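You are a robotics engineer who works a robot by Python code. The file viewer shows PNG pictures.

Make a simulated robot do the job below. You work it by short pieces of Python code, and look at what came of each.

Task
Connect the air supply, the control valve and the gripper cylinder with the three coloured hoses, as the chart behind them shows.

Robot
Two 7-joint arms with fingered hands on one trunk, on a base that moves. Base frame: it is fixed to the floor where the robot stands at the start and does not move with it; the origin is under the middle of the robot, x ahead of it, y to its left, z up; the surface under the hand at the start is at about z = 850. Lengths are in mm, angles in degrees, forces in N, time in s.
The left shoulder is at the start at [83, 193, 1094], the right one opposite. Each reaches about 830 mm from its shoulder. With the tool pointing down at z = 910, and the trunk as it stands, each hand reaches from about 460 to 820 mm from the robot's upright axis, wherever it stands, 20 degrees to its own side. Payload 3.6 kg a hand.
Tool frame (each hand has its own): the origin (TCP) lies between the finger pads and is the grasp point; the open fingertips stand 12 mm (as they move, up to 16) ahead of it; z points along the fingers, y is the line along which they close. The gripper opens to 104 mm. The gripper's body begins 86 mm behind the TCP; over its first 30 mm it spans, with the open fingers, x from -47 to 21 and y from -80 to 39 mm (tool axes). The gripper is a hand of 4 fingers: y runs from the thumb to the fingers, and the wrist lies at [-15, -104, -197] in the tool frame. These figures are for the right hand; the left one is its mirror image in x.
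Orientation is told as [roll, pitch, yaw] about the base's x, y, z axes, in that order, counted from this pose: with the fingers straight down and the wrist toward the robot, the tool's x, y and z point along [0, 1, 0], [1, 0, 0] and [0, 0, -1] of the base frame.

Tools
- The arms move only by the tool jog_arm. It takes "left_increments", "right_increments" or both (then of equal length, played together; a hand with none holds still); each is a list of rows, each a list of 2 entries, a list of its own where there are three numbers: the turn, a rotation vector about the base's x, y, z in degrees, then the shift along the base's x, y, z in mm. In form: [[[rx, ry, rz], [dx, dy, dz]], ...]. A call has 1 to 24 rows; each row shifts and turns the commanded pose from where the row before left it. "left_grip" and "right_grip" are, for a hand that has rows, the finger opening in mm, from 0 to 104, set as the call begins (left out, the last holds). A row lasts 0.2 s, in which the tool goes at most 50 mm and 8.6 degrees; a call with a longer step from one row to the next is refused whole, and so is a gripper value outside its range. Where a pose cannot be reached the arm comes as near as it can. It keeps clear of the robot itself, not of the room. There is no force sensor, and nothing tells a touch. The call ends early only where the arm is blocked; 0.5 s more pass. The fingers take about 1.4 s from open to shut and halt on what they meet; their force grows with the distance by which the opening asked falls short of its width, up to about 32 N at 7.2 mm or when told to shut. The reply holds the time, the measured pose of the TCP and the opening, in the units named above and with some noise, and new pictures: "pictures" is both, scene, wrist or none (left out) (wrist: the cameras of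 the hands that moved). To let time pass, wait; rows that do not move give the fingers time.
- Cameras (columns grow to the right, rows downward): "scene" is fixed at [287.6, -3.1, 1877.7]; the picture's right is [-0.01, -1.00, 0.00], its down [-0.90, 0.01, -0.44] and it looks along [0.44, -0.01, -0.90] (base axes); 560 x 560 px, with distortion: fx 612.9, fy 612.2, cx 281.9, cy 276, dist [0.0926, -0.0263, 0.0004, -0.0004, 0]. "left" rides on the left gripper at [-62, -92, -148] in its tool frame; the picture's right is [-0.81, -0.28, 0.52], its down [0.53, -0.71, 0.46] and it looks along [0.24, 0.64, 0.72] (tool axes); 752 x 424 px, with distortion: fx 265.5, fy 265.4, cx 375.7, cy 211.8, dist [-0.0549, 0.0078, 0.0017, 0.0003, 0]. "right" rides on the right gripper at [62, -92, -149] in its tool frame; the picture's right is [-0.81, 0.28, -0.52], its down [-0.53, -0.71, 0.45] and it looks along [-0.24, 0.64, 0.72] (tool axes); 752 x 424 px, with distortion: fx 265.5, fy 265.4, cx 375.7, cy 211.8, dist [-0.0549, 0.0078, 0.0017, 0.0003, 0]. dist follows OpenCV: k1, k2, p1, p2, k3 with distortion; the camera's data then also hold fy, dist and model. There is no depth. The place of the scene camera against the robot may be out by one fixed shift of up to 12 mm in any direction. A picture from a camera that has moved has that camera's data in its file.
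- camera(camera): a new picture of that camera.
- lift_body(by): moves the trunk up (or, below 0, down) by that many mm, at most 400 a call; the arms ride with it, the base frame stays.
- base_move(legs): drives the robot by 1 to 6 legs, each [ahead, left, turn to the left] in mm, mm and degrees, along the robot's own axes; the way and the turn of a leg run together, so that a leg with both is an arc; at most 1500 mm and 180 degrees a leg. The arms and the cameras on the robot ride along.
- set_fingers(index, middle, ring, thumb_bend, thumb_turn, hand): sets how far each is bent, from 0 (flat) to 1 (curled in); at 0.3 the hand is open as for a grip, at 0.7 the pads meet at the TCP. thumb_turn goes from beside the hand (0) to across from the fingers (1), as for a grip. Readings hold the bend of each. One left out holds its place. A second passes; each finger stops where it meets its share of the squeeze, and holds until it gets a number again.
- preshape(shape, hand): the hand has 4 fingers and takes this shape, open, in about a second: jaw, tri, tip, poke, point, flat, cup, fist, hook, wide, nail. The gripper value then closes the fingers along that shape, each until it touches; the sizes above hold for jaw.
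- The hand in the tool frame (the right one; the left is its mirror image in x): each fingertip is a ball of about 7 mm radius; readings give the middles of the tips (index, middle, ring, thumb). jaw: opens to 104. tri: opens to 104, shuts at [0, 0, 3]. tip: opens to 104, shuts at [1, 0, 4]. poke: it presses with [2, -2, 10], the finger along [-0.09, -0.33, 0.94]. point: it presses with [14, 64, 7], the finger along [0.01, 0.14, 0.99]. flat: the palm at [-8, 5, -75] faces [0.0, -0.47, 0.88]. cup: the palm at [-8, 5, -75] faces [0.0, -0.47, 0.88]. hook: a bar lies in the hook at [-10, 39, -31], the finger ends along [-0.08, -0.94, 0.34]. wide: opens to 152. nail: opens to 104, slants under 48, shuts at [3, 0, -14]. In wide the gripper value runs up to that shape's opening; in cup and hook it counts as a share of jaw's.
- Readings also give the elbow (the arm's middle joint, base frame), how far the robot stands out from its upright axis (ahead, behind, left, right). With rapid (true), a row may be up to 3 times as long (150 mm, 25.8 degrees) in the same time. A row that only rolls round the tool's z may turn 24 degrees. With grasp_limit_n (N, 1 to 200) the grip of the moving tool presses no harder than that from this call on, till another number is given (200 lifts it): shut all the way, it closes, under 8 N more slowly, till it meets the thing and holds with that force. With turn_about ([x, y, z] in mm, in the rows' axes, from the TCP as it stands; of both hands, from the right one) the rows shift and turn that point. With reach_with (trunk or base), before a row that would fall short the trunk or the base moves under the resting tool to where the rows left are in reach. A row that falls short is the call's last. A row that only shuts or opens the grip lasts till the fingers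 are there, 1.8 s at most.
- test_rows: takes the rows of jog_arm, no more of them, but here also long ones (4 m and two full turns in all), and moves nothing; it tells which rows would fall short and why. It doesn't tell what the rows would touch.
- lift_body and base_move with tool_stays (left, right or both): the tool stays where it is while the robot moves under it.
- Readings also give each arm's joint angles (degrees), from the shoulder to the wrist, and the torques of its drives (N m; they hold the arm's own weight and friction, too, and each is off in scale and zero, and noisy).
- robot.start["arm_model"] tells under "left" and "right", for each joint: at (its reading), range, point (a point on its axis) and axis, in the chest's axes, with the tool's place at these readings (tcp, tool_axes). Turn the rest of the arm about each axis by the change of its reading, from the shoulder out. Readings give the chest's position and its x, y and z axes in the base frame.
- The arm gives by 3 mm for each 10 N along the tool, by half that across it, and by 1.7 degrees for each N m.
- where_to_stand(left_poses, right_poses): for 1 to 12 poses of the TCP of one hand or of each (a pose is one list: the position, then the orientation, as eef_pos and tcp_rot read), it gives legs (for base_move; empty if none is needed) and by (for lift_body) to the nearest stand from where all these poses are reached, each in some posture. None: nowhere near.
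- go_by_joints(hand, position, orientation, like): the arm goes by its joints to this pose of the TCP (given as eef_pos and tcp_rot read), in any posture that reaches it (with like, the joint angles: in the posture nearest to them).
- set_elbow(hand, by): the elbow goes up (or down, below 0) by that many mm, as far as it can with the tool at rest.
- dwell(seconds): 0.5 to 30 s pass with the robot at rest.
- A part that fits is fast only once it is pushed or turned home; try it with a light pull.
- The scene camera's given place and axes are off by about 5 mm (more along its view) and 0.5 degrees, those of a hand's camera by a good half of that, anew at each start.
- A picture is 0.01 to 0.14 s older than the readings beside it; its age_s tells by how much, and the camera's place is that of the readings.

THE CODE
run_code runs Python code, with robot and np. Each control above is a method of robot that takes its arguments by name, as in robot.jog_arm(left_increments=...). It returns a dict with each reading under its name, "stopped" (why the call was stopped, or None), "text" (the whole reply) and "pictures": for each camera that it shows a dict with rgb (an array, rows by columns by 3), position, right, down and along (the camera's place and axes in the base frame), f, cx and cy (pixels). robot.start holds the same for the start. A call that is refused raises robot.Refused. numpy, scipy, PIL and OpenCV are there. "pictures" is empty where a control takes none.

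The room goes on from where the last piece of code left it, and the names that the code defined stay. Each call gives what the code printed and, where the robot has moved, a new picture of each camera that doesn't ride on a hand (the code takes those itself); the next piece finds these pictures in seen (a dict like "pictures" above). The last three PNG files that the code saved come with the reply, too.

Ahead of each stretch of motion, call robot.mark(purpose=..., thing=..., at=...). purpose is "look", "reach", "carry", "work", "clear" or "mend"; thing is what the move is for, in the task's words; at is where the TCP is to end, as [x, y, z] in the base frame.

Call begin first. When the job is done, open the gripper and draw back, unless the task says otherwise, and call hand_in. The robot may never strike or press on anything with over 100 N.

Request:
begin()

```text
The code runs in /workdir/runs/start0.
time: 0.0
left_eef_pos: [554.2, 176.9, 1190.4]
left_tcp_rot: [0.0, 0.0, -0.1]
left_finger_gap: 103.6
left_shape: jaw
left_bend: [0.3, 0.3, 0.3, 0.3, 0.97]
left_fingertips: [[-6.4, 58.4, 2.4], [10.7, 58.1, 4.0], [27.9, 59.7, 0.5], [0.2, -59.2, 2.2]]
left_joint angles: [134.4, 34.0, -47.5, 89.0, 66.2, -115.2, 41.7]
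left_joint torques: [15.33, -0.41, 5.79, 0.19, -0.48, 0.6, 0.06]
left_elbow: [342.8, 348.9, 1166.9]
right_eef_pos: [513.9, -255.8, 1176.3]
right_tcp_rot: [0.0, -0.1, 0.0]
right_finger_gap: 103.3
right_shape: jaw
right_bend: [0.3, 0.3, 0.3, 0.3, 0.97]
right_fingertips: [[6.6, 58.2, 3.9], [-11.3, 58.8, 4.1], [-27.4, 58.9, -0.1], [-0.5, -59.1, 1.4]]
right_joint angles: [131.4, 48.7, -44.0, 98.3, -106.6, 115.0, -141.7]
right_joint torques: [13.39, -0.97, 4.56, -0.15, -0.41, -0.52, 0.03]
right_elbow: [300.5, -414.4, 1147.8]
trunk travel left (down, up): [-325.0, 211.0]
robot x, y, heading: [1.0, -1.3, 0.0]
stands out: [630.0, 279.0, 428.0, 492.0]
chest position: [67.0, -0.5, 1104.7]
chest axes: [[0.8388, 0.0, -0.5444], [0.0, 1.0, 0.0], [0.5444, 0.0, 0.8388]]
at 0 s; pictures: scene
```

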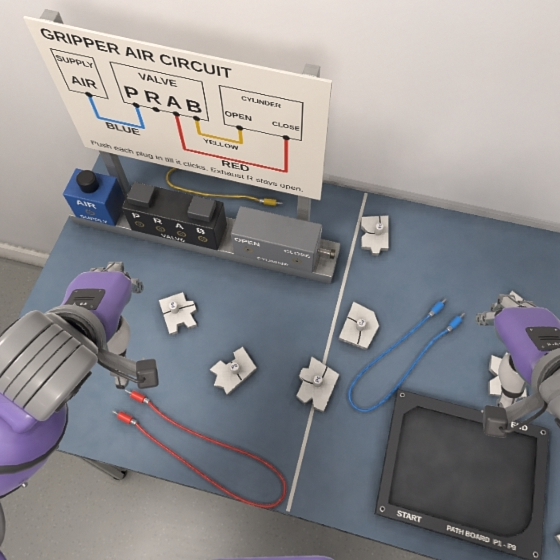

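```python
import numpy as np, cv2, json
from PIL import Image
print(robot.start.keys())
print(robot.start['arm_model'])
P={}
for c in ['scene','left','right']:
    r=robot.camera(camera=c)
    p=r['pictures'][c]
    P[c]=p
    print(c,{k:v for k,v in p.items() if k!='rgb'})
Image.fromarray(P['scene']['rgb']).resize((1680,1680),Image.LANCZOS).save('scene.png')
Image.fromarray(P['left']['rgb']).resize((1504,848),Image.LANCZOS).save('left.png')
Image.fromarray(P['right']['rgb']).resize((1504,848),Image.LANCZOS).save('right.png')
```

```text
dict_keys(['stopped', 'text', 'time', 'left_eef_pos', 'left_tcp_rot', 'left_finger_gap', 'left_shape', 'left_bend', 'left_fingertips', 'left_joint angles', 'left_joint torques', 'left_elbow', 'right_eef_pos', 'right_tcp_rot', 'right_finger_gap', 'right_shape', 'right_bend', 'right_fingertips', 'right_joint angles', 'right_joint torques', 'right_elbow', 'trunk travel left (down, up)', 'robot x, y, heading', 'stands out', 'chest position', 'chest axes', 'pictures', 'arm_model'])
{'left': {'at': [134.43, 33.96, -47.52, 88.99, 66.19, -115.17, 41.67], 'range': [[-66.0, 170.0], [-23.0, 147.0], [-147.0, 147.0], [2.0, 144.0], [-164.0, 164.0], [-115.0, 115.0], [-172.0, 172.0]], 'point': [[20.0, 124.6, 0.0], [20.0, 192.6, 0.0], [75.4, 244.9, 54.3], [199.6, 349.0, 203.6], [201.5, 310.2, 292.1], [168.5, 192.3, 445.0], [220.2, 192.3, 426.2]], 'axis': [[0.0, -1.0, 0.0], [-0.7, 0.0, 0.7141], [-0.5923, -0.5585, -0.5807], [0.7856, -0.5602, -0.2626], [0.1681, 0.6018, -0.7808], [-0.2276, -0.747, -0.6247], [-0.9396, 0.0, 0.3423]], 'slides': [False, False, False, False, False, False, False], 'tcp': [363.5, 177.3, 336.4], 'tool_axes': [[0.0, 1.0, 0.0], [0.8389, 0.0, 0.5444], [0.5444, 0.0, -0.8389]]}, 'right': {'at': [131.38, 48.66, -44.01, 98.28, -106.6, 114.99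, -141.67], 'range': [[-66.0, 170.0], [-23.0, 147.0], [-147.0, 147.0], [2.0, 144.0], [-164.0, 164.0], [-115.0, 115.0], [-172.0, 172.0]], 'point': [[20.0, -124.6, 0.0], [20.0, -192.6, 0.0], [66.4, -262.9, 40.9], [172.2, -413.5, 162.0], [171.9, -381.4, 253.2], [141.7, -271.2, 412.3], [193.4, -271.3, 393.5]], 'axis': [[0.0, -1.0, 0.0], [0.661, 0.0, -0.7504], [0.4957, -0.7508, 0.4366], [-0.8644, -0.4751, 0.1645], [-0.1544, 0.5624, 0.8123], [-0.2116, 0.7843, -0.5832], [0.94, -0.0001, -0.3412]], 'slides': [False, False, False, False, False, False, False], 'tcp': [336.8, -256.3, 303.9], 'tool_axes': [[0.0, 1.0, -0.0002], [0.8382, 0.0001, 0.5454], [0.5454, -0.0002, -0.8382]]}}
scene {'position': array([ 287.6,   -3.1, 1877.7]), 'right': array([-0.0117, -0.9999,  0.    ]), 'down': array([-0.8984,  0.0105, -0.4391]), 'along': array([ 0.4391, -0.0051, -0.8984]), 'f': 612.9, 'cx': 281.9, 'cy': 276.0, 'fy': 612.2, 'dist': array([ 0.0926, -0.0263,  0.0004, -0.0004,  0.    ]), 'model': 'radial', 'age_s': 0.044}
left {'position': array([ 460.6,  115.5, 1337.6]), 'right': array([-0.2764, -0.8101, -0.517 ]), 'down': array([-0.7122,  0.5339, -0.4558]), 'along': array([ 0.6453,  0.2422, -0.7245]), 'f': 265.5, 'cx': 375.7, 'cy': 211.8, 'fy': 265.4, 'dist': array([-0.0549,  0.0078,  0.0017,  0.0003,  0.    ]), 'model': 'radial', 'age_s': 0.046}
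right {'position': array([ 418.6, -194.5, 1324.6]), 'right': array([ 0.2736, -0.8113,  0.5167]), 'down': array([-0.713 , -0.5317, -0.4572]), 'along': array([ 0.6456, -0.2432, -0.7239]), 'f': 265.5, 'cx': 375.7, 'cy': 211.8, 'fy': 265.4, 'dist': array([-0.0549,  0.0078,  0.0017,  0.0003,  0.    ]), 'model': 'radial', 'age_s': 0.036}
at 0 s; pictures: scene.png, left.png, right.png
```

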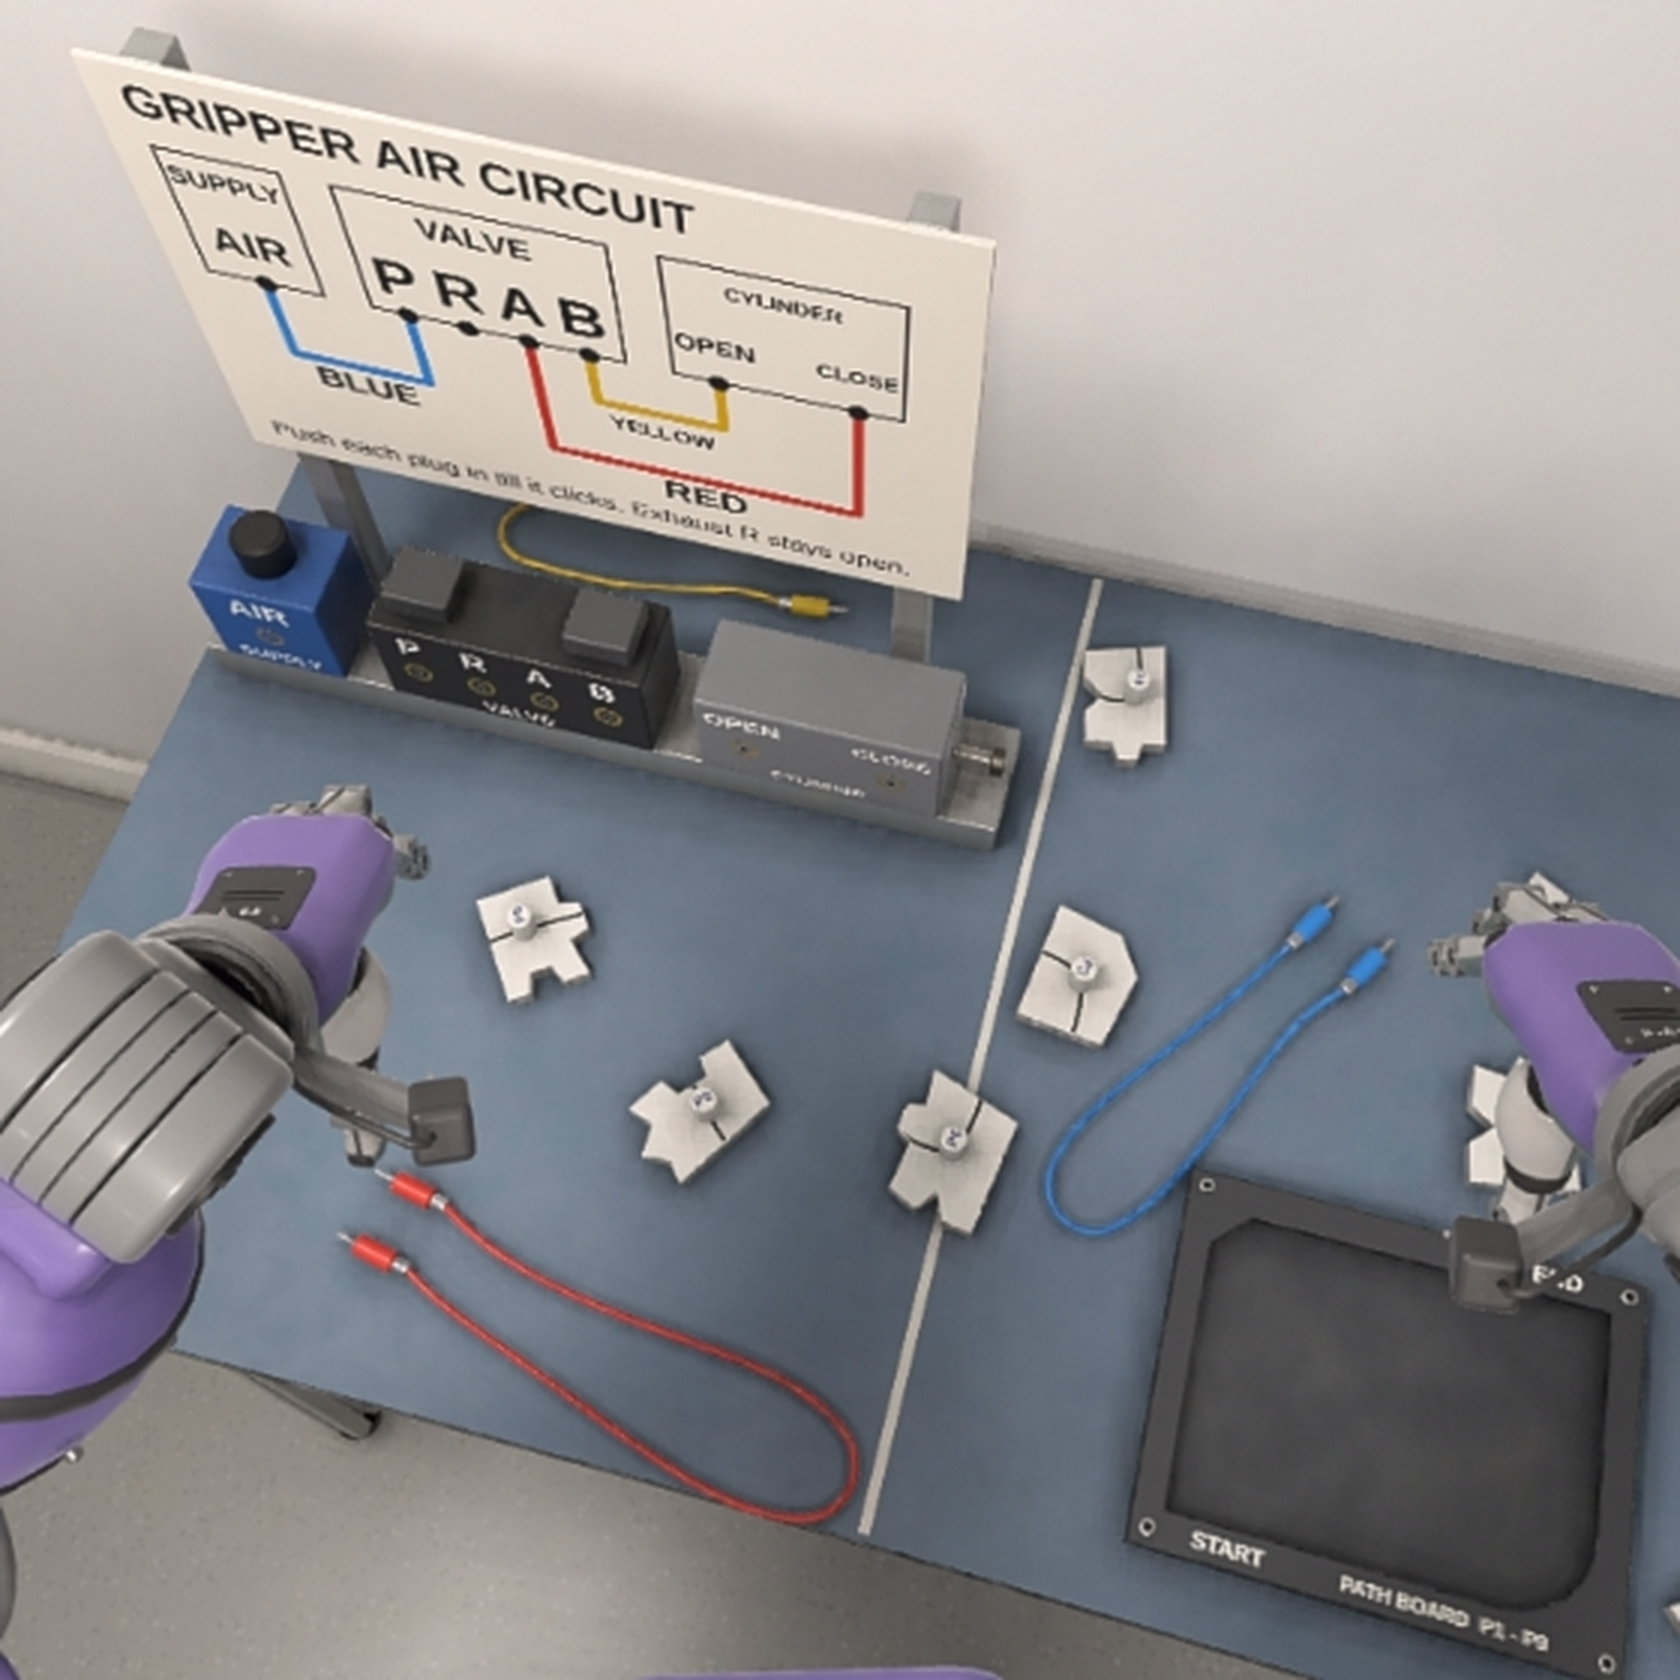

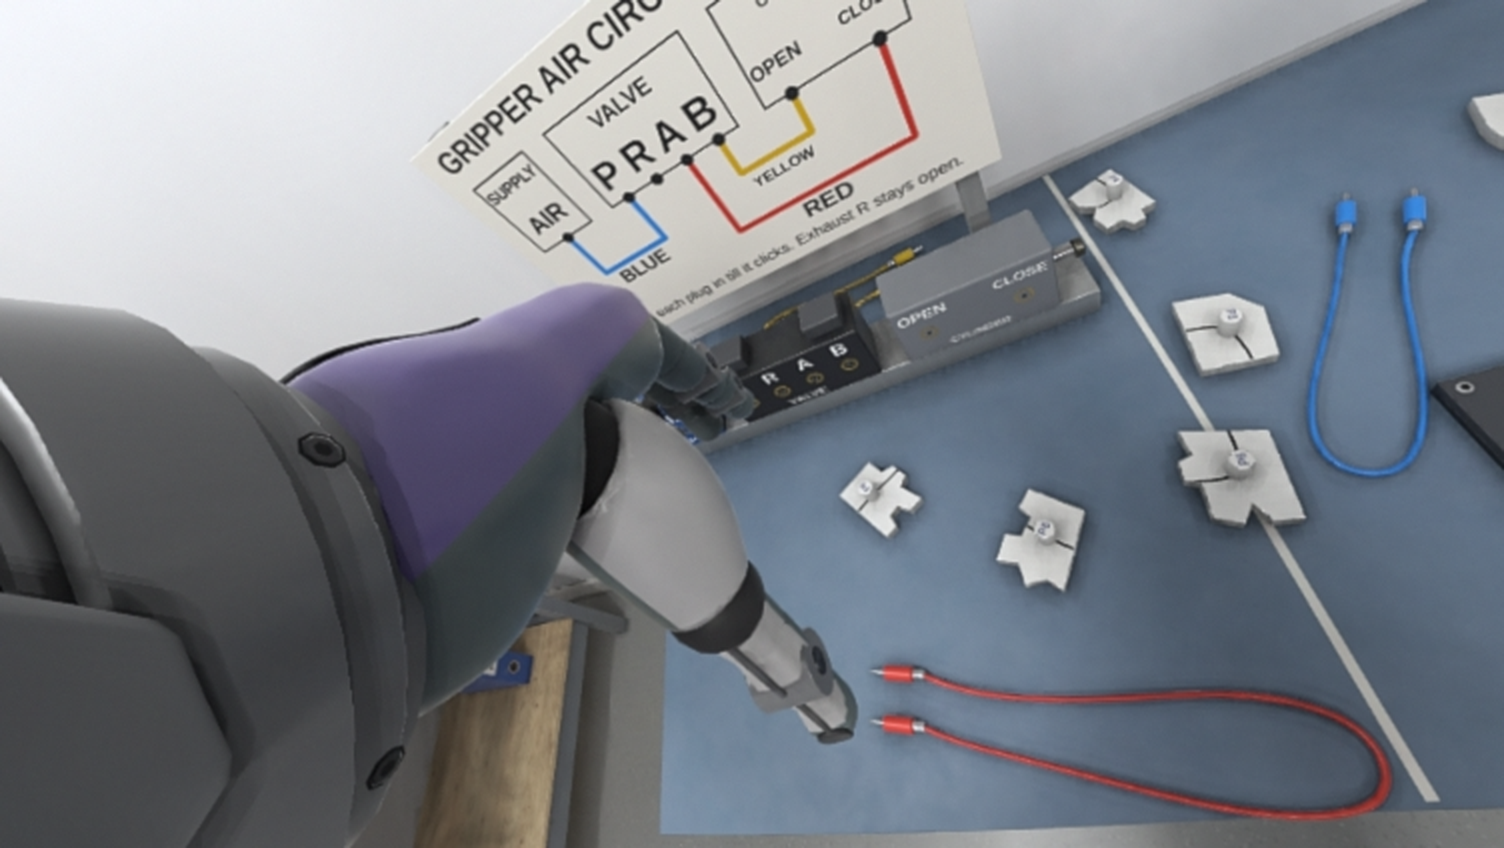

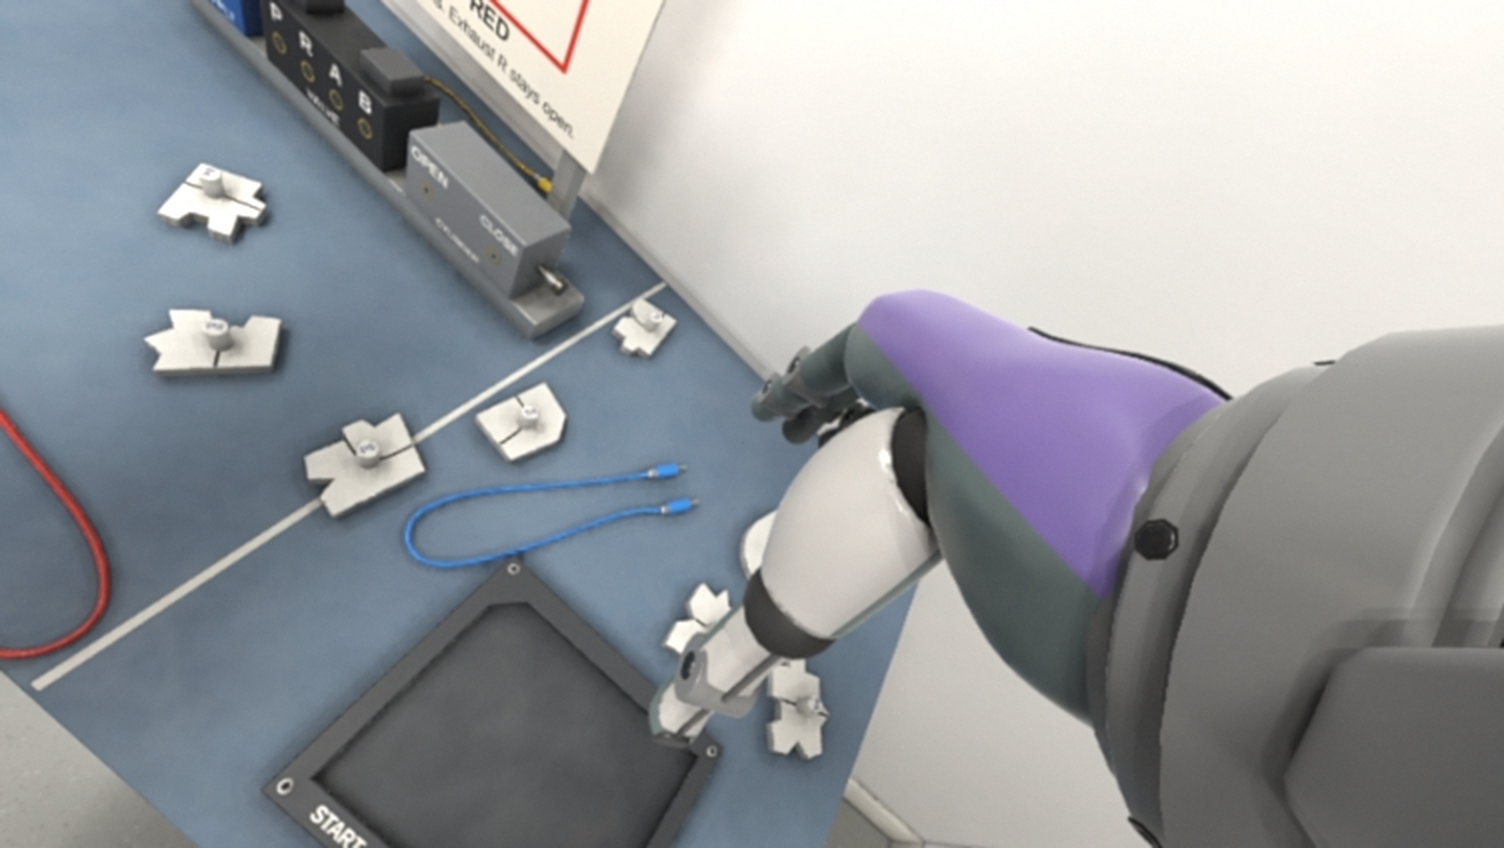

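```python
from scipy.spatial.transform import Rotation as Rot
def K(p): return np.array([[p['f'],0,p['cx']],[0,p['fy'],p['cy']],[0,0,1.]])
def Rc(p):
    M=np.array([p['right'],p['down'],p['along']]).T
    U,S,Vt=np.linalg.svd(M); return U@Vt
def ray(p,uv):
    n=cv2.undistortPointsIter(np.array([[uv]],float),K(p),np.array(p['dist']),None,None,(3,100,1e-9))[0,0]
    d=Rc(p)@np.array([n[0],n[1],1.]); return np.array(p['position'],float),d/np.linalg.norm(d)
def onz(p,uv,z):
    o,d=ray(p,uv); return o+d*(z-o[2])/d[2]
def proj(p,X):
    X=np.atleast_2d(np.array(X,float)); Xc=(X-p['position'])@Rc(p)
    uv,_=cv2.projectPoints(Xc,np.zeros(3),np.zeros(3),K(p),np.array(p['dist'])); return uv[:,0].squeeze()
def tri(obs):
    A=np.zeros((3,3));b=np.zeros(3)
    for p,uv in obs:
        o,d=ray(p,uv);M=np.eye(3)-np.outer(d,d);A+=M;b+=M@o
    X=np.linalg.solve(A,b)
    return X,[np.round(proj(p,X)-uv,1) for p,uv in obs]
def crop(p,x0,y0,x1,y1,s,name,grid=10,pts=None,gamma=1.0):
    rgb=p['rgb'] if isinstance(p,dict) else p
    im=rgb[y0:y1,x0:x1].astype(np.float32)
    im=(255*(im/255)**gamma).astype(np.uint8)
    im=cv2.resize(im,None,fx=s,fy=s,interpolation=cv2.INTER_CUBIC)
    im=np.ascontiguousarray(im)
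    if grid:
        for x in range((x0+grid-1)//grid*grid,x1,grid):
            X=int((x-x0+.5)*s); cv2.line(im,(X,0),(X,8),(255,255,0),1); cv2.putText(im,str(x),(X-12,20),0,.4,(255,255,0),1)
        for y in range((y0+grid-1)//grid*grid,y1,grid):
            Y=int((y-y0+.5)*s); cv2.line(im,(0,Y),(8,Y),(255,255,0),1); cv2.putText(im,str(y),(10,Y+4),0,.4,(255,255,0),1)
    if pts is not None:
        for q in np.atleast_2d(pts):
            cv2.drawMarker(im,(int(round((q[0]-x0+.5)*s-.5)),int(round((q[1]-y0+.5)*s-.5))),(0,255,0),cv2.MARKER_CROSS,9,1)
    if name: Image.fromarray(im).save(name)
    return im
def avg(c,n=6):
    ps=[robot.camera(camera=c)['pictures'][c] for i in range(n)]
    p=dict(ps[0]); p['rgb']=np.mean([q['rgb'].astype(float) for q in ps],0).round().astype(np.uint8)
    for k in ['position','right','down','along']: p[k]=np.mean([q[k] for q in ps],0)
    return p
P0={c:avg(c) for c in ['scene','left','right']}
crop(P0['scene'],50,140,350,300,5,'a.png',20,gamma=.7)
crop(P0['left'],320,80,570,230,6,'b.png',20,gamma=.7)
crop(P0['right'],90,0,340,190,6,'c.png',20,gamma=.7)
```

```text
at 0 s; pictures: a.png, b.png, c.png
```

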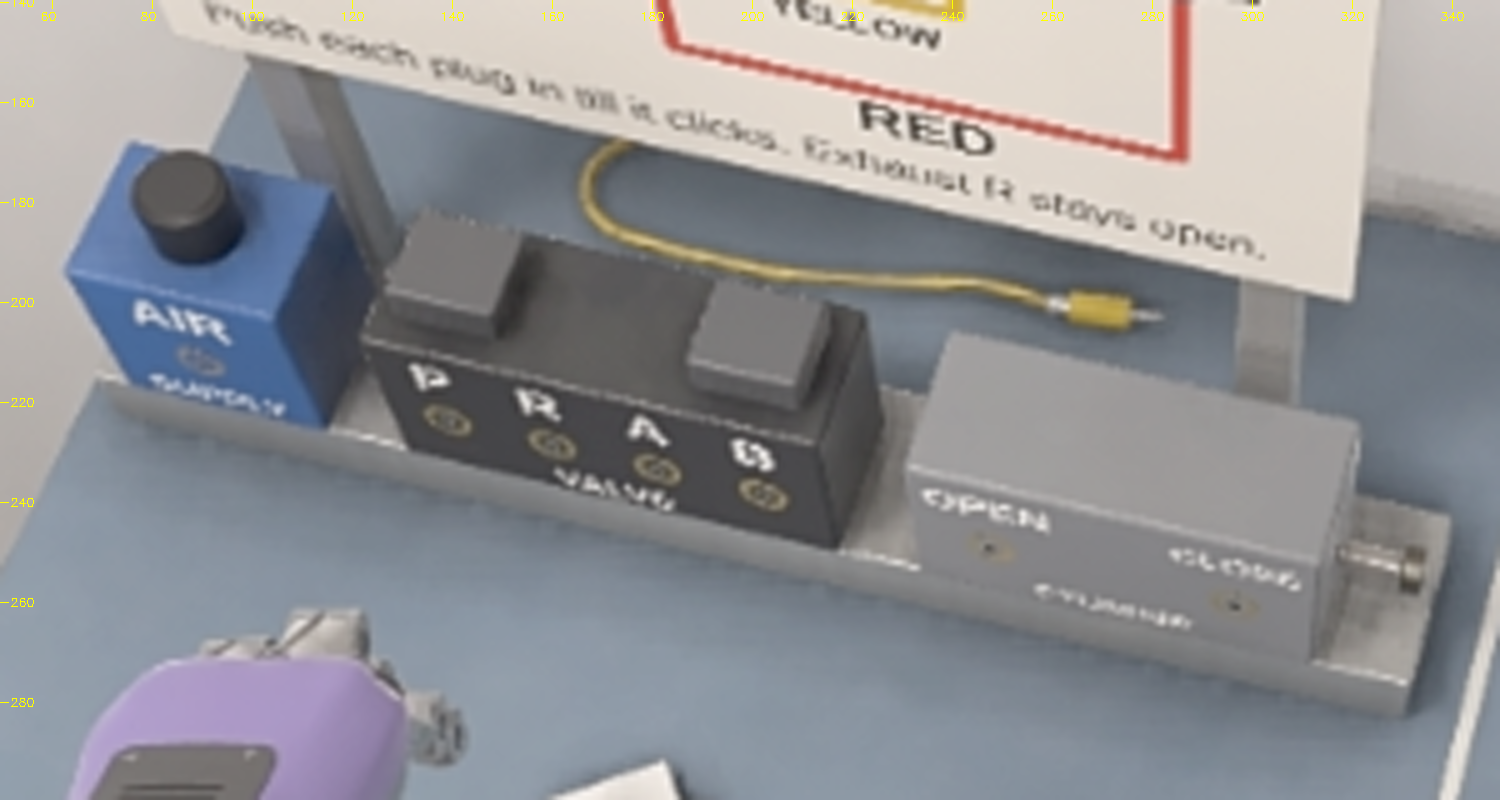

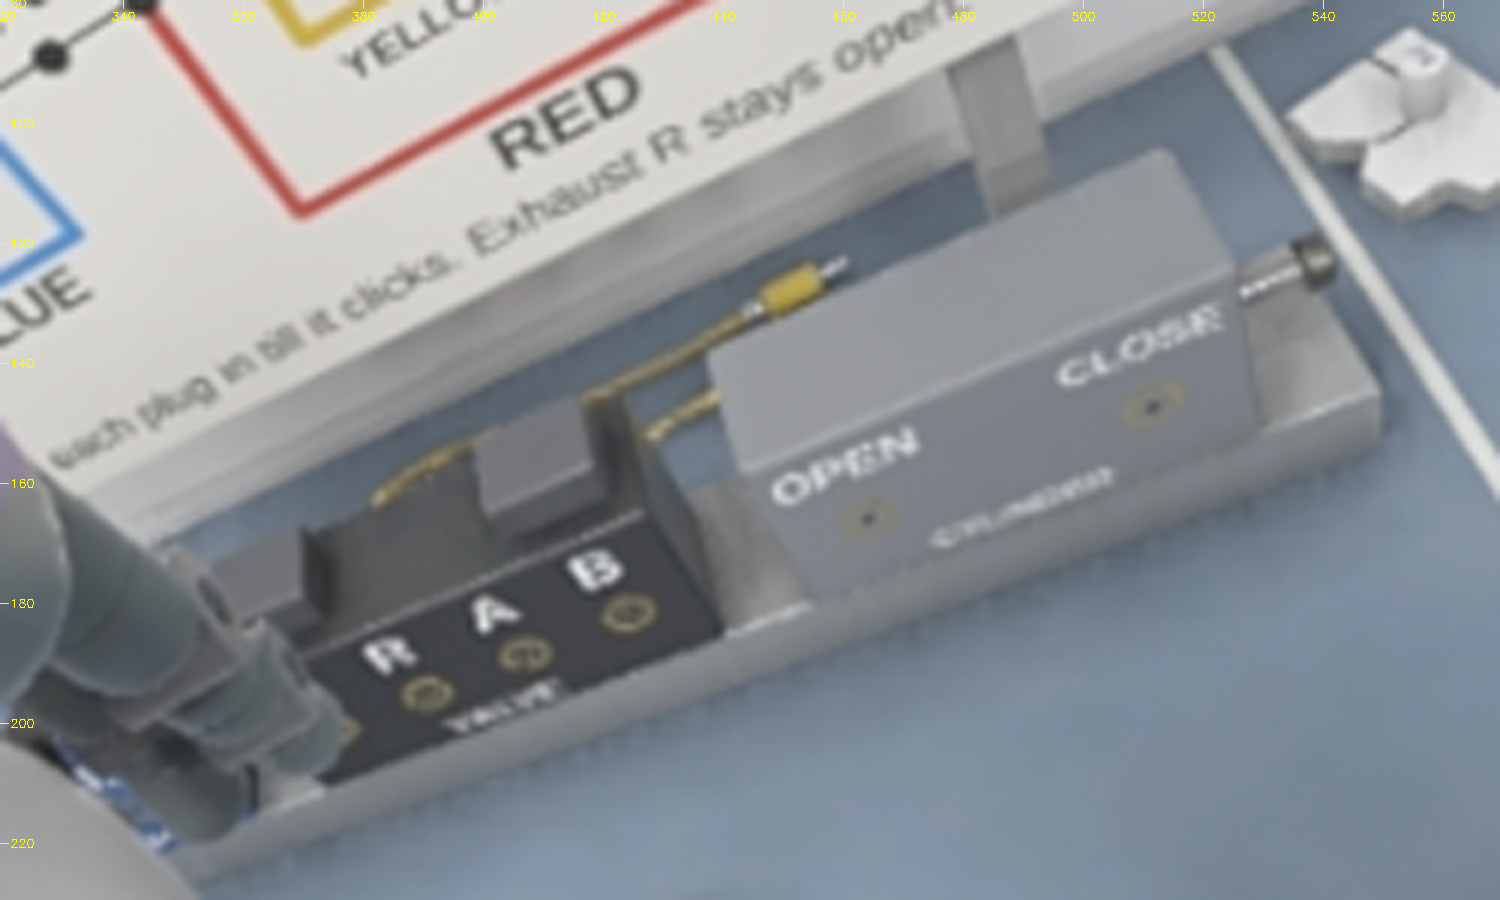

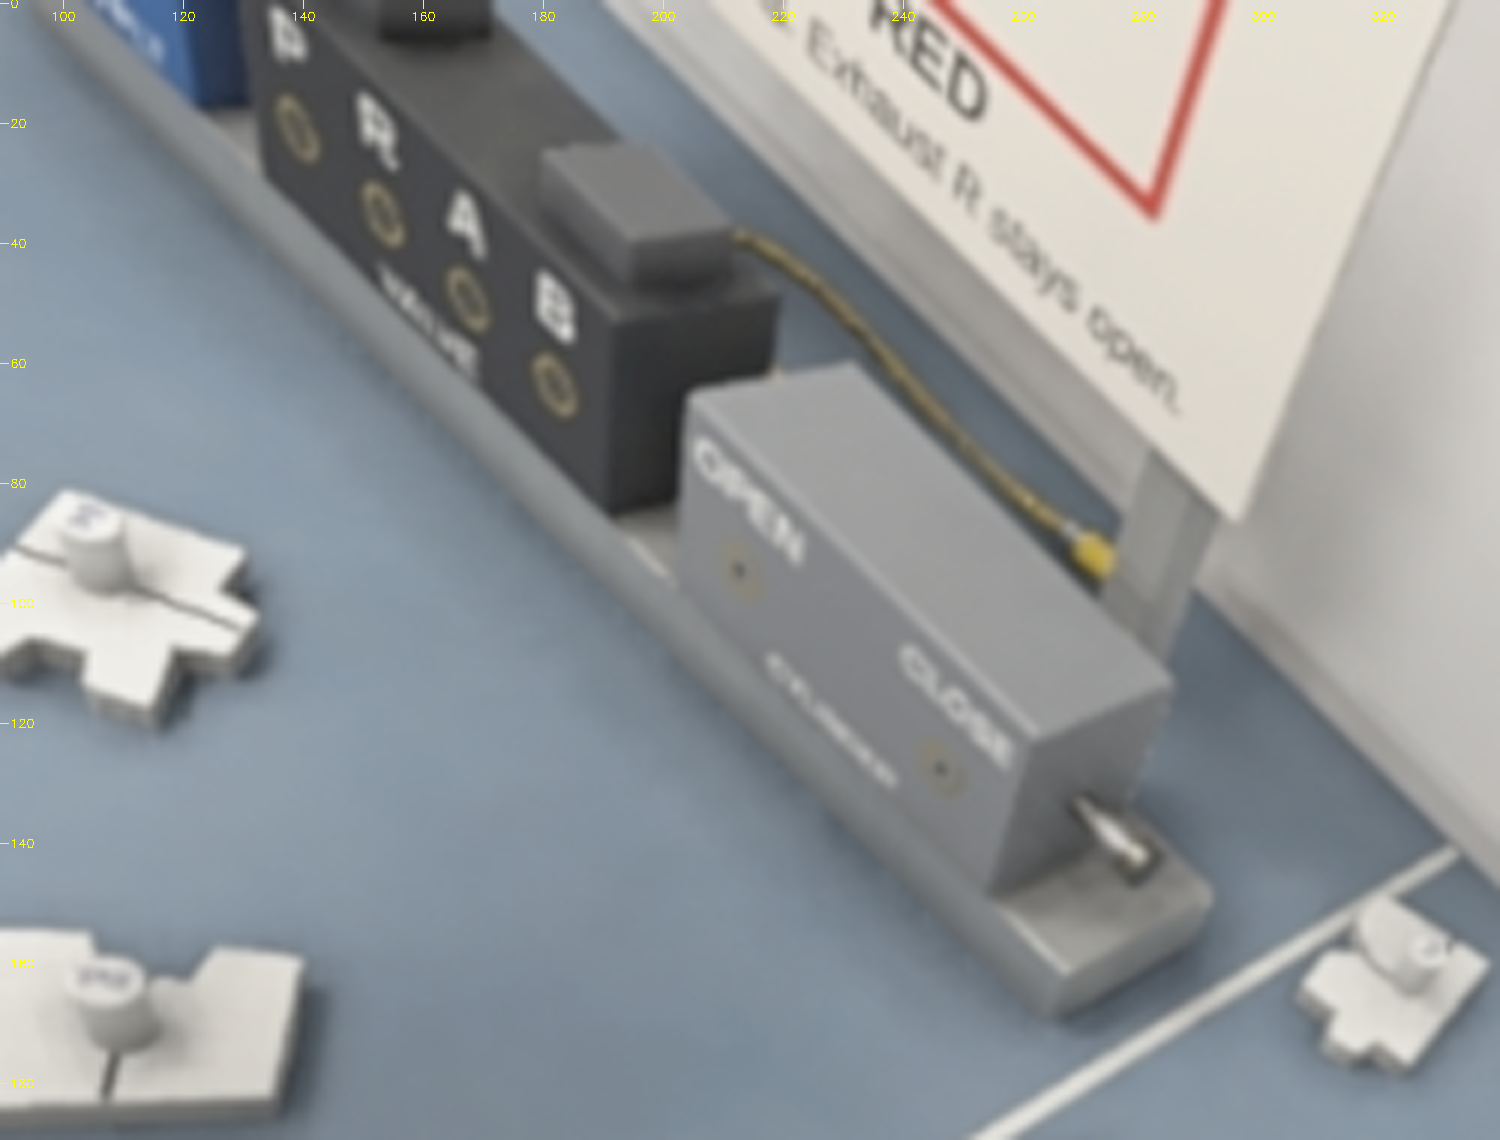

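```python
def uc(x0,y0,s): return lambda X,Y:(x0+(X+.5)/s-.5,y0+(Y+.5)/s-.5)
S=uc(50,140,5);L=uc(320,80,6);R_=uc(90,0,6);S3=uc(0,0,3);W2=uc(0,0,2)
ob={
'AIR':dict(scene=S(200,360)),
'P':dict(scene=S(447,421),right=R_(298,129)),
'R':dict(scene=S(552,444),left=L(427,694),right=R_(382,214)),
'A':dict(scene=S(657,468),left=L(526,654),right=R_(468,299)),
'B':dict(scene=S(763,495),left=L(629,612),right=R_(555,386)),
'OPEN':dict(scene=S(990,548),left=L(869,519),right=R_(739,570)),
'CLOSE':dict(scene=S(1235,604),left=L(1152,407),right=R_(941,768)),
'cFL':dict(scene=S(908,465),left=L(745,475),right=R_(688,396)),
'cFR':dict(scene=S(1318,556),left=L(1234,268),right=R_(1035,741)),
'cBR':dict(scene=S(1359,424),left=L(1164,148),right=R_(1174,681)),
'cBL':dict(scene=S(955,333),left=L(706,353),right=R_(851,361)),
'bFR':dict(scene=S(1408,683),left=L(1378,392),right=R_(1065,976)),
'bBR':dict(scene=S(1451,516),right=R_(1215,895)),
'chBR':dict(scene=S(1352,300),right=R_(1236,523),left=W2(1001,157)),
'chTL':dict(scene=S3(72,50),left=W2(411,158)),
'redR':dict(scene=S(1183,158),right=R_(1154,217),left=W2(916,135)),
'redL':dict(scene=S(672,46),left=L(301,214)),
'line0':dict(scene=S3(864,1532),left=W2(1432,800),right=W2(36,686)),
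'line1':dict(scene=S3(1098,580),left=W2(1046,177),right=W2(663,286)),
'blue1':dict(scene=S3(1314,921),left=W2(1346,211),right=W2(667,471)),
'blue2':dict(scene=S3(1366,966),left=W2(1415,209),right=W2(681,507)),
'red1':dict(scene=S3(413,1187),left=W2(899,674)),
'red2':dict(scene=S3(374,1252),left=W2(899,724)),
'yelfar':dict(left=L(792,289),right=R_(1096,555)),
'screw':dict(scene=S3(1206,1185),left=W2(1465,387),right=W2(514,569)),
'screw2':dict(scene=S3(1147,1526),right=W2(284,786)),
}
X0={}
for k,o in ob.items():
    if len(o)>1:
        X,res=tri([(P0[c],np.array(uv)) for c,uv in o.items()]);X0[k]=X
        s=''
        if 'left' in o and 'right' in o: s=np.round(tri([(P0[c],np.array(o[c])) for c in ['left','right']])[0],1)
        print(k,np.round(X,1),[list(r) for r in res],s)
print(onz(P0['scene'],S(1100,311),857))
crop(P0['scene'],100,370,170,440,14,'a.png',10)
crop(P0['left'],420,320,490,380,14,'b.png',10)
crop(P0['scene'],410,280,480,350,14,'c.png',10)
```

```text
P [862.  249.5 918.1] [[np.float64(-0.7), np.float64(1.3)], [np.float64(1.5), np.float64(-0.4)]] 
R [851.  210.6 918.4] [[np.float64(-0.4), np.float64(1.8)], [np.float64(-0.5), np.float64(-0.0)], [np.float64(1.8), np.float64(-0.3)]] [846.1 209.  921.2]
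A [840.4 172.2 918.6] [[np.float64(-0.3), np.float64(1.8)], [np.float64(-0.6), np.float64(0.0)], [np.float64(1.8), np.float64(-0.4)]] [835.4 170.8 921.5]
B [829.6 133.8 918.5] [[np.float64(-0.3), np.float64(1.5)], [np.float64(-0.3), np.float64(0.2)], [np.float64(1.6), np.float64(-0.5)]] [825.8 133.1 920.7]
OPEN [806.9  52.8 918.4] [[np.float64(-0.6), np.float64(1.7)], [np.float64(-0.4), np.float64(0.0)], [np.float64(1.7), np.float64(-0.5)]] [803.2  52.9 920.4]
CLOSE [784.3 -33.2 917.3] [[np.float64(-0.9), np.float64(1.6)], [np.float64(-0.2), np.float64(-0.1)], [np.float64(1.6), np.float64(-0.4)]] [781.2 -32.4 918.9]
cFL [816.5  79.5 959.1] [[np.float64(-0.8), np.float64(2.3)], [np.float64(-0.7), np.float64(-0.3)], [np.float64(2.2), np.float64(-0.3)]] [811.3  79.3 961.7]
cFR [779.9 -61.1 957.2] [[np.float64(-0.6), np.float64(2.5)], [np.float64(-1.0), np.float64(0.2)], [np.float64(2.3), np.float64(-0.9)]] [774.6 -60.3 959.9]
cBR [833.  -76.5 958.6] [[np.float64(-0.9), np.float64(1.5)], [np.float64(-0.4), np.float64(-0.0)], [np.float64(1.5), np.float64(-0.2)]] [829.1 -75.4 960.7]
cBL [871.3  64.8 959.7] [[np.float64(-1.1), np.float64(1.4)], [np.float64(-0.1), np.float64(-0.2)], [np.float64(1.6), np.float64(-0.1)]] [867.8  65.4 961.2]
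bFR [770.  -95.6 880.7] [[np.float64(-1.2), np.float64(1.7)], [np.float64(-0.1), np.float64(-0.1)], [np.float64(1.8), np.float64(-0.5)]] [766.6 -94.1 882.8]
bBR [ 841.7 -114.9  876.8] [[np.float64(-1.4), np.float64(1.3)], [np.float64(1.6), np.float64(-0.2)]] 
chBR [ 850.4  -71.9 1010.9] [[np.float64(-0.9), np.float64(1.3)], [np.float64(1.7), np.float64(-0.4)], [np.float64(-0.2), np.float64(0.4)]] [ 846.6  -70.9 1012.6]
chTL [ 969.3  330.3 1277.7] [[np.float64(1.0), np.float64(-0.2)], [np.float64(-0.6), np.float64(0.5)]] 
redR [ 867.  -16. 1068.] [[np.float64(-0.5), np.float64(1.6)], [np.float64(1.8), np.float64(-0.4)], [np.float64(-0.7), np.float64(0.5)]] [ 862.1  -15.7 1069.8]
redL [ 918.1  148.6 1064.5] [[np.float64(0.5), np.float64(0.1)], [np.float64(-0.4), np.float64(0.2)]] 
line0 [382.2 -13.2 856.7] [[np.float64(0.0), np.float64(0.6)], [np.float64(0.9), np.float64(0.8)], [np.float64(1.5), np.float64(-1.6)]] [381.7 -13.2 855.8]
line1 [ 970.3 -175.7  845.5] [[np.float64(-1.4), np.float64(2.1)], [np.float64(-0.5), np.float64(0.6)], [np.float64(2.2), np.float64(-0.5)]] [ 960.5 -172.3  851.8]
blue1 [ 719.  -285.6  858.5] [[np.float64(-1.2), np.float64(1.1)], [np.float64(0.2), np.float64(0.8)], [np.float64(1.9), np.float64(-0.7)]] [ 716.  -282.7  861.5]
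blue2 [ 690.9 -314.3  856.1] [[np.float64(-0.5), np.float64(1.0)], [np.float64(-0.2), np.float64(0.5)], [np.float64(1.2), np.float64(-0.7)]] [ 688.8 -312.5  858.1]
red1 [548.3 220.1 920.8] [[np.float64(0.8), np.float64(0.2)], [np.float64(-0.9), np.float64(0.2)]] 
red2 [525.4 248.  875.1] [[np.float64(0.9), np.float64(0.3)], [np.float64(-1.0), np.float64(0.0)]] 
yelfar [968.   11.3 870.4] [[np.float64(0.3), np.float64(0.5)], [np.float64(0.4), np.float64(-0.5)]] [968.   11.3 870.4]
screw [ 557.  -204.4  868.5] [[np.float64(-0.6), np.float64(0.9)], [np.float64(0.6), np.float64(0.3)], [np.float64(1.2), np.float64(-0.9)]] [ 556.2 -203.7  868.8]
screw2 [ 382.4 -155.7  879.4] [[np.float64(0.2), np.float64(0.2)], [np.float64(0.0), np.float64(-0.4)]] 
[949.4098742   13.37608774 857.        ]
at 0 s; pictures: a.png, b.png, c.png
```

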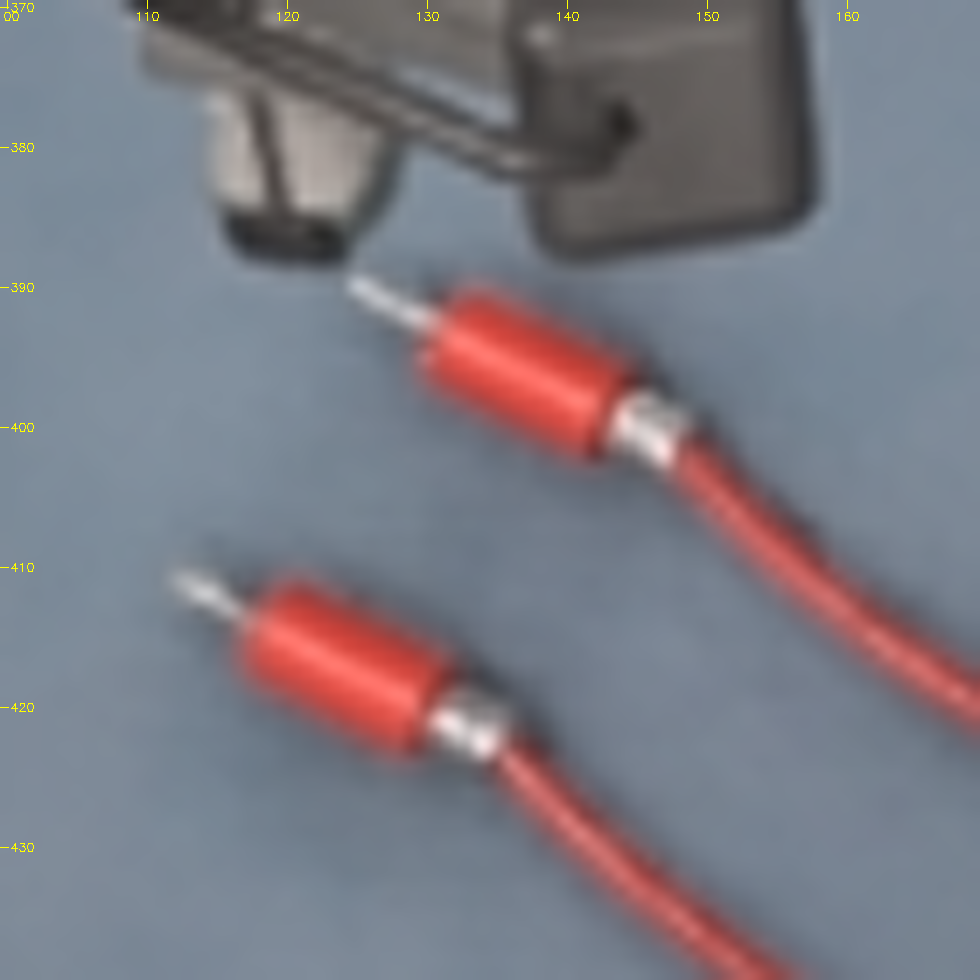

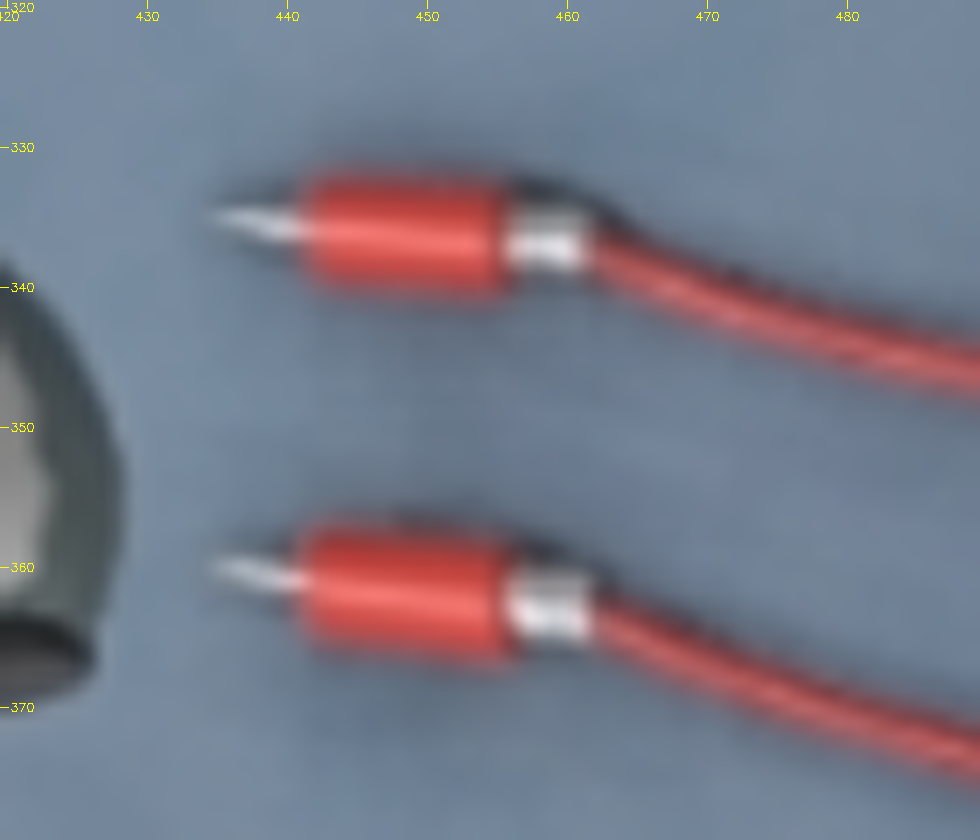

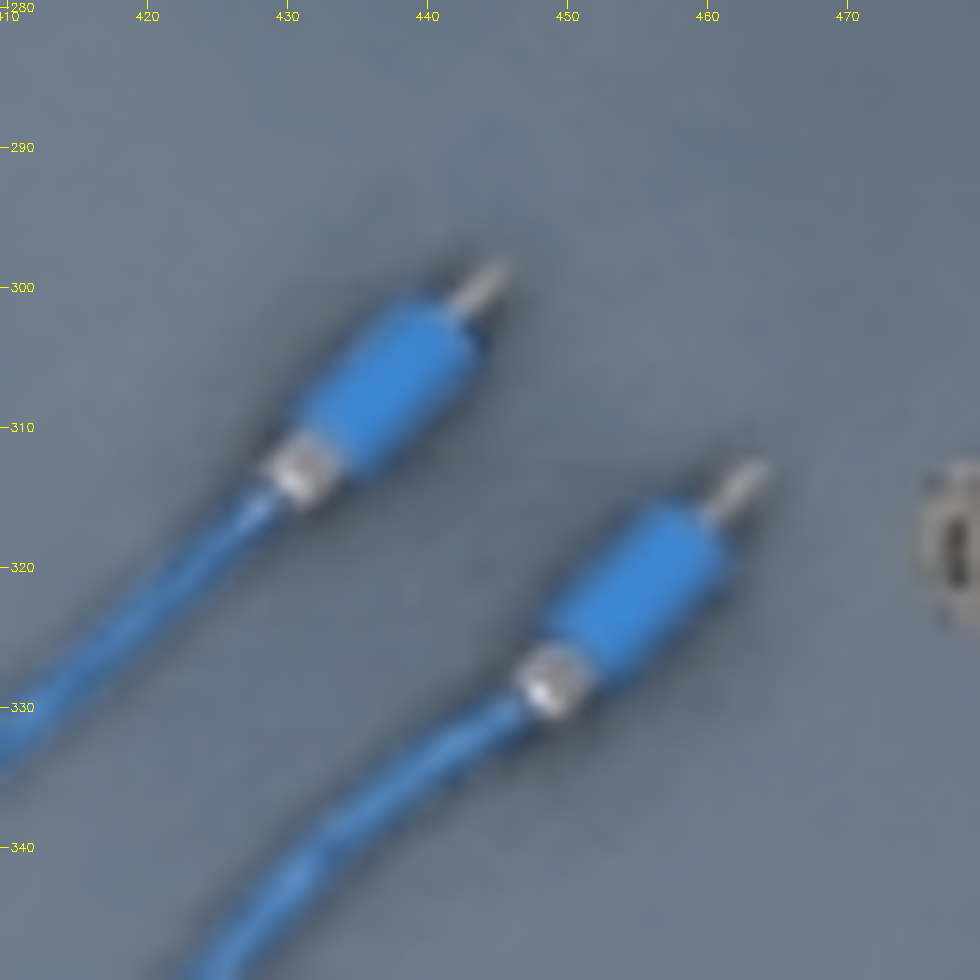

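```python
from scipy.optimize import least_squares
np.set_printoptions(precision=1,suppress=True,linewidth=160)
def adj(p,d):
    q=dict(p);R=Rot.from_rotvec(np.radians(d[3:])).as_matrix()@Rc(p)
    q['position']=np.array(p['position'])+d[:3];q['right'],q['down'],q['along']=R.T;return q
cams=['scene','left','right'];keys=list(X0)
def res(x):
    r=[];Q={c:adj(P0[c],x[6*i:6*i+6]) for i,c in enumerate(cams)}
    r+=list(x[0:3]/8)+list(x[3:6]/.5)+list(x[6:9]/2.5)+list(x[9:12]/.3)+list(x[12:15]/2.5)+list(x[15:18]/.3)
    Xs=x[18:].reshape(-1,3)
    for k,X in zip(keys,Xs):
        for c,uv in ob[k].items(): r+=list((proj(Q[c],X)-uv)/.35)
        if k in('red1','red2','blue1','blue2','yelfar'): r.append((X[2]-857)/2)
        if k in('line0','line1'): r.append((X[2]-850)/2)
    return np.array(r)
sol=least_squares(res,np.r_[np.zeros(18),np.concatenate([X0[k] for k in keys])],loss='soft_l1')
print(np.round(sol.x[:18].reshape(3,6),2),np.std(sol.fun))
Q={c:adj(P0[c],sol.x[6*i:6*i+6]) for i,c in enumerate(cams)}
X1=dict(zip(keys,sol.x[18:].reshape(-1,3)))
pp=np.array([X1[k] for k in ['P','R','A','B','OPEN','CLOSE']]);d=np.linalg.svd(pp-pp.mean(0))[2][0];d*=np.sign(d[1]);print(d*100)
th=-np.arctan2(d[0],d[1]);print(np.degrees(th))
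U=np.array([np.cos(th),np.sin(th),0]);V=np.array([-np.sin(th),np.cos(th),0]);Z=np.array([0,0,1.]);Bm=np.array([U,V,Z])
for k in keys: print(k,X1[k],Bm@X1[k])
def onu(p,uv,u):
    o,d=ray(p,uv); return o+d*(u-o@U)/(d@U)
uf=np.mean(pp@U)
print('AIR',Bm@onu(Q['scene'],ob['AIR']['scene'],uf))
for n,uv in dict(airtopL=S(66,271),airtopR=S(274,313),valveL=S(362,338),valveR=S(815,440),baseL=S(97,379)).items(): print(n,Bm@onu(Q['scene'],uv,uf))
print('floor-wall',Bm@onz(Q['scene'],S3(100,797),0),Bm@onz(Q['scene'],S3(3,775),0))
for n,uv in dict(tl=S3(300,457),tl2=S3(60,955),fr=S3(175,1352),fr2=S3(1300,1665),bk=S3(1650,688),yel=S(1100,311),yeltip=S(1163,316),yelloop=S(585,190)).items(): print(n,Bm@onz(Q['scene'],uv,852))
crop(P0['scene'],280,50,440,260,6,'a.png',20)
crop(P0['left'],450,20,650,140,7,'b.png',20)
crop(P0['right'],240,50,400,210,7,'c.png',20)
```

```text
[[ 8.7 -5.  -0.7  0.2  0.6  0.2]
 [-0.7  1.4 -0.8 -0.1  0.  -0.1]
 [ 0.1 -0.9  0.4 -0.2 -0.1 -0. ]] 0.7506010411044042
[26.3 96.5  0.4]
-15.220046899951663
P [860.2 248.  916.6] [765.  465.2 916.6]
R [850.  210.  916.6] [765.1 425.8 916.6]
A [839.7 171.7 916.7] [765.1 386.1 916.7]
B [829.1 133.4 916.4] [765.  346.4 916.4]
OPEN [806.4  52.4 916.4] [764.4 262.3 916.4]
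CLOSE [784.  -33.7 915.2] [765.3 173.3 915.2]
cFL [815.3  79.  957.9] [766.  290.3 957.9]
cFR [778.2 -61.7 956.3] [767.1 144.8 956.3]
cBR [831.9 -77.  957.7] [822.9 144.1 957.7]
cBL [869.6  64.1 958.9] [822.3 290.2 958.9]
bFR [769.7 -96.2 878.5] [768.  109.2 878.5]
bBR [ 837.7 -115.7  879.5] [838.7 108.3 879.5]
chBR [ 848.9  -72.3 1010.4] [ 838.1  153.1 1010.4]
chTL [ 963.1  327.6 1277.3] [ 843.3  569.  1277.3]
redR [ 865.4  -16.5 1067.6] [ 839.4  211.3 1067.6]
redL [ 909.9  147.8 1067.9] [ 839.2  381.5 1067.9]
line0 [381.1 -13.7 850. ] [371.4  86.8 850. ]
line1 [ 965.3 -175.2  848.6] [977.4  84.4 848.6]
blue1 [ 718.2 -286.2  857.2] [768.2 -87.6 857.2]
blue2 [ 689.5 -314.   856.3] [ 747.7 -122.   856.3]
red1 [561.  235.3 857.3] [479.6 374.4 857.3]
red2 [526.7 252.8 856.7] [441.9 382.2 856.7]
yelfar [974.3  10.4 864.6] [937.4 265.8 864.6]
screw [ 557.1 -206.1  864.3] [591.7 -52.6 864.3]
screw2 [ 382.2 -157.7  867.9] [410.1 -51.8 867.9]
AIR [765.  558.9 917.9]
airtopL [765.  594.6 961.9]
airtopR [765.  516.9 966.6]
valveL [765.  485.7 963.3]
valveR [765.  321.7 965.5]
baseL [765.  610.2 882.7]
floor-wall [ 975.4 1127.2    0. ] [ 974.  1241.9    0. ]
tl [934.3 626.1 852. ]
tl2 [561.5 625.5 852. ]
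fr [367.1 466.8 852. ]
fr2 [ 369.4 -138.2  852. ]
bk [ 981.5 -265.8  852. ]
yel [908.4 262.4 852. ]
yeltip [912.4 237.9 852. ]
yelloop [910.6 475.9 852. ]
at 0 s; pictures: a.png, b.png, c.png
```

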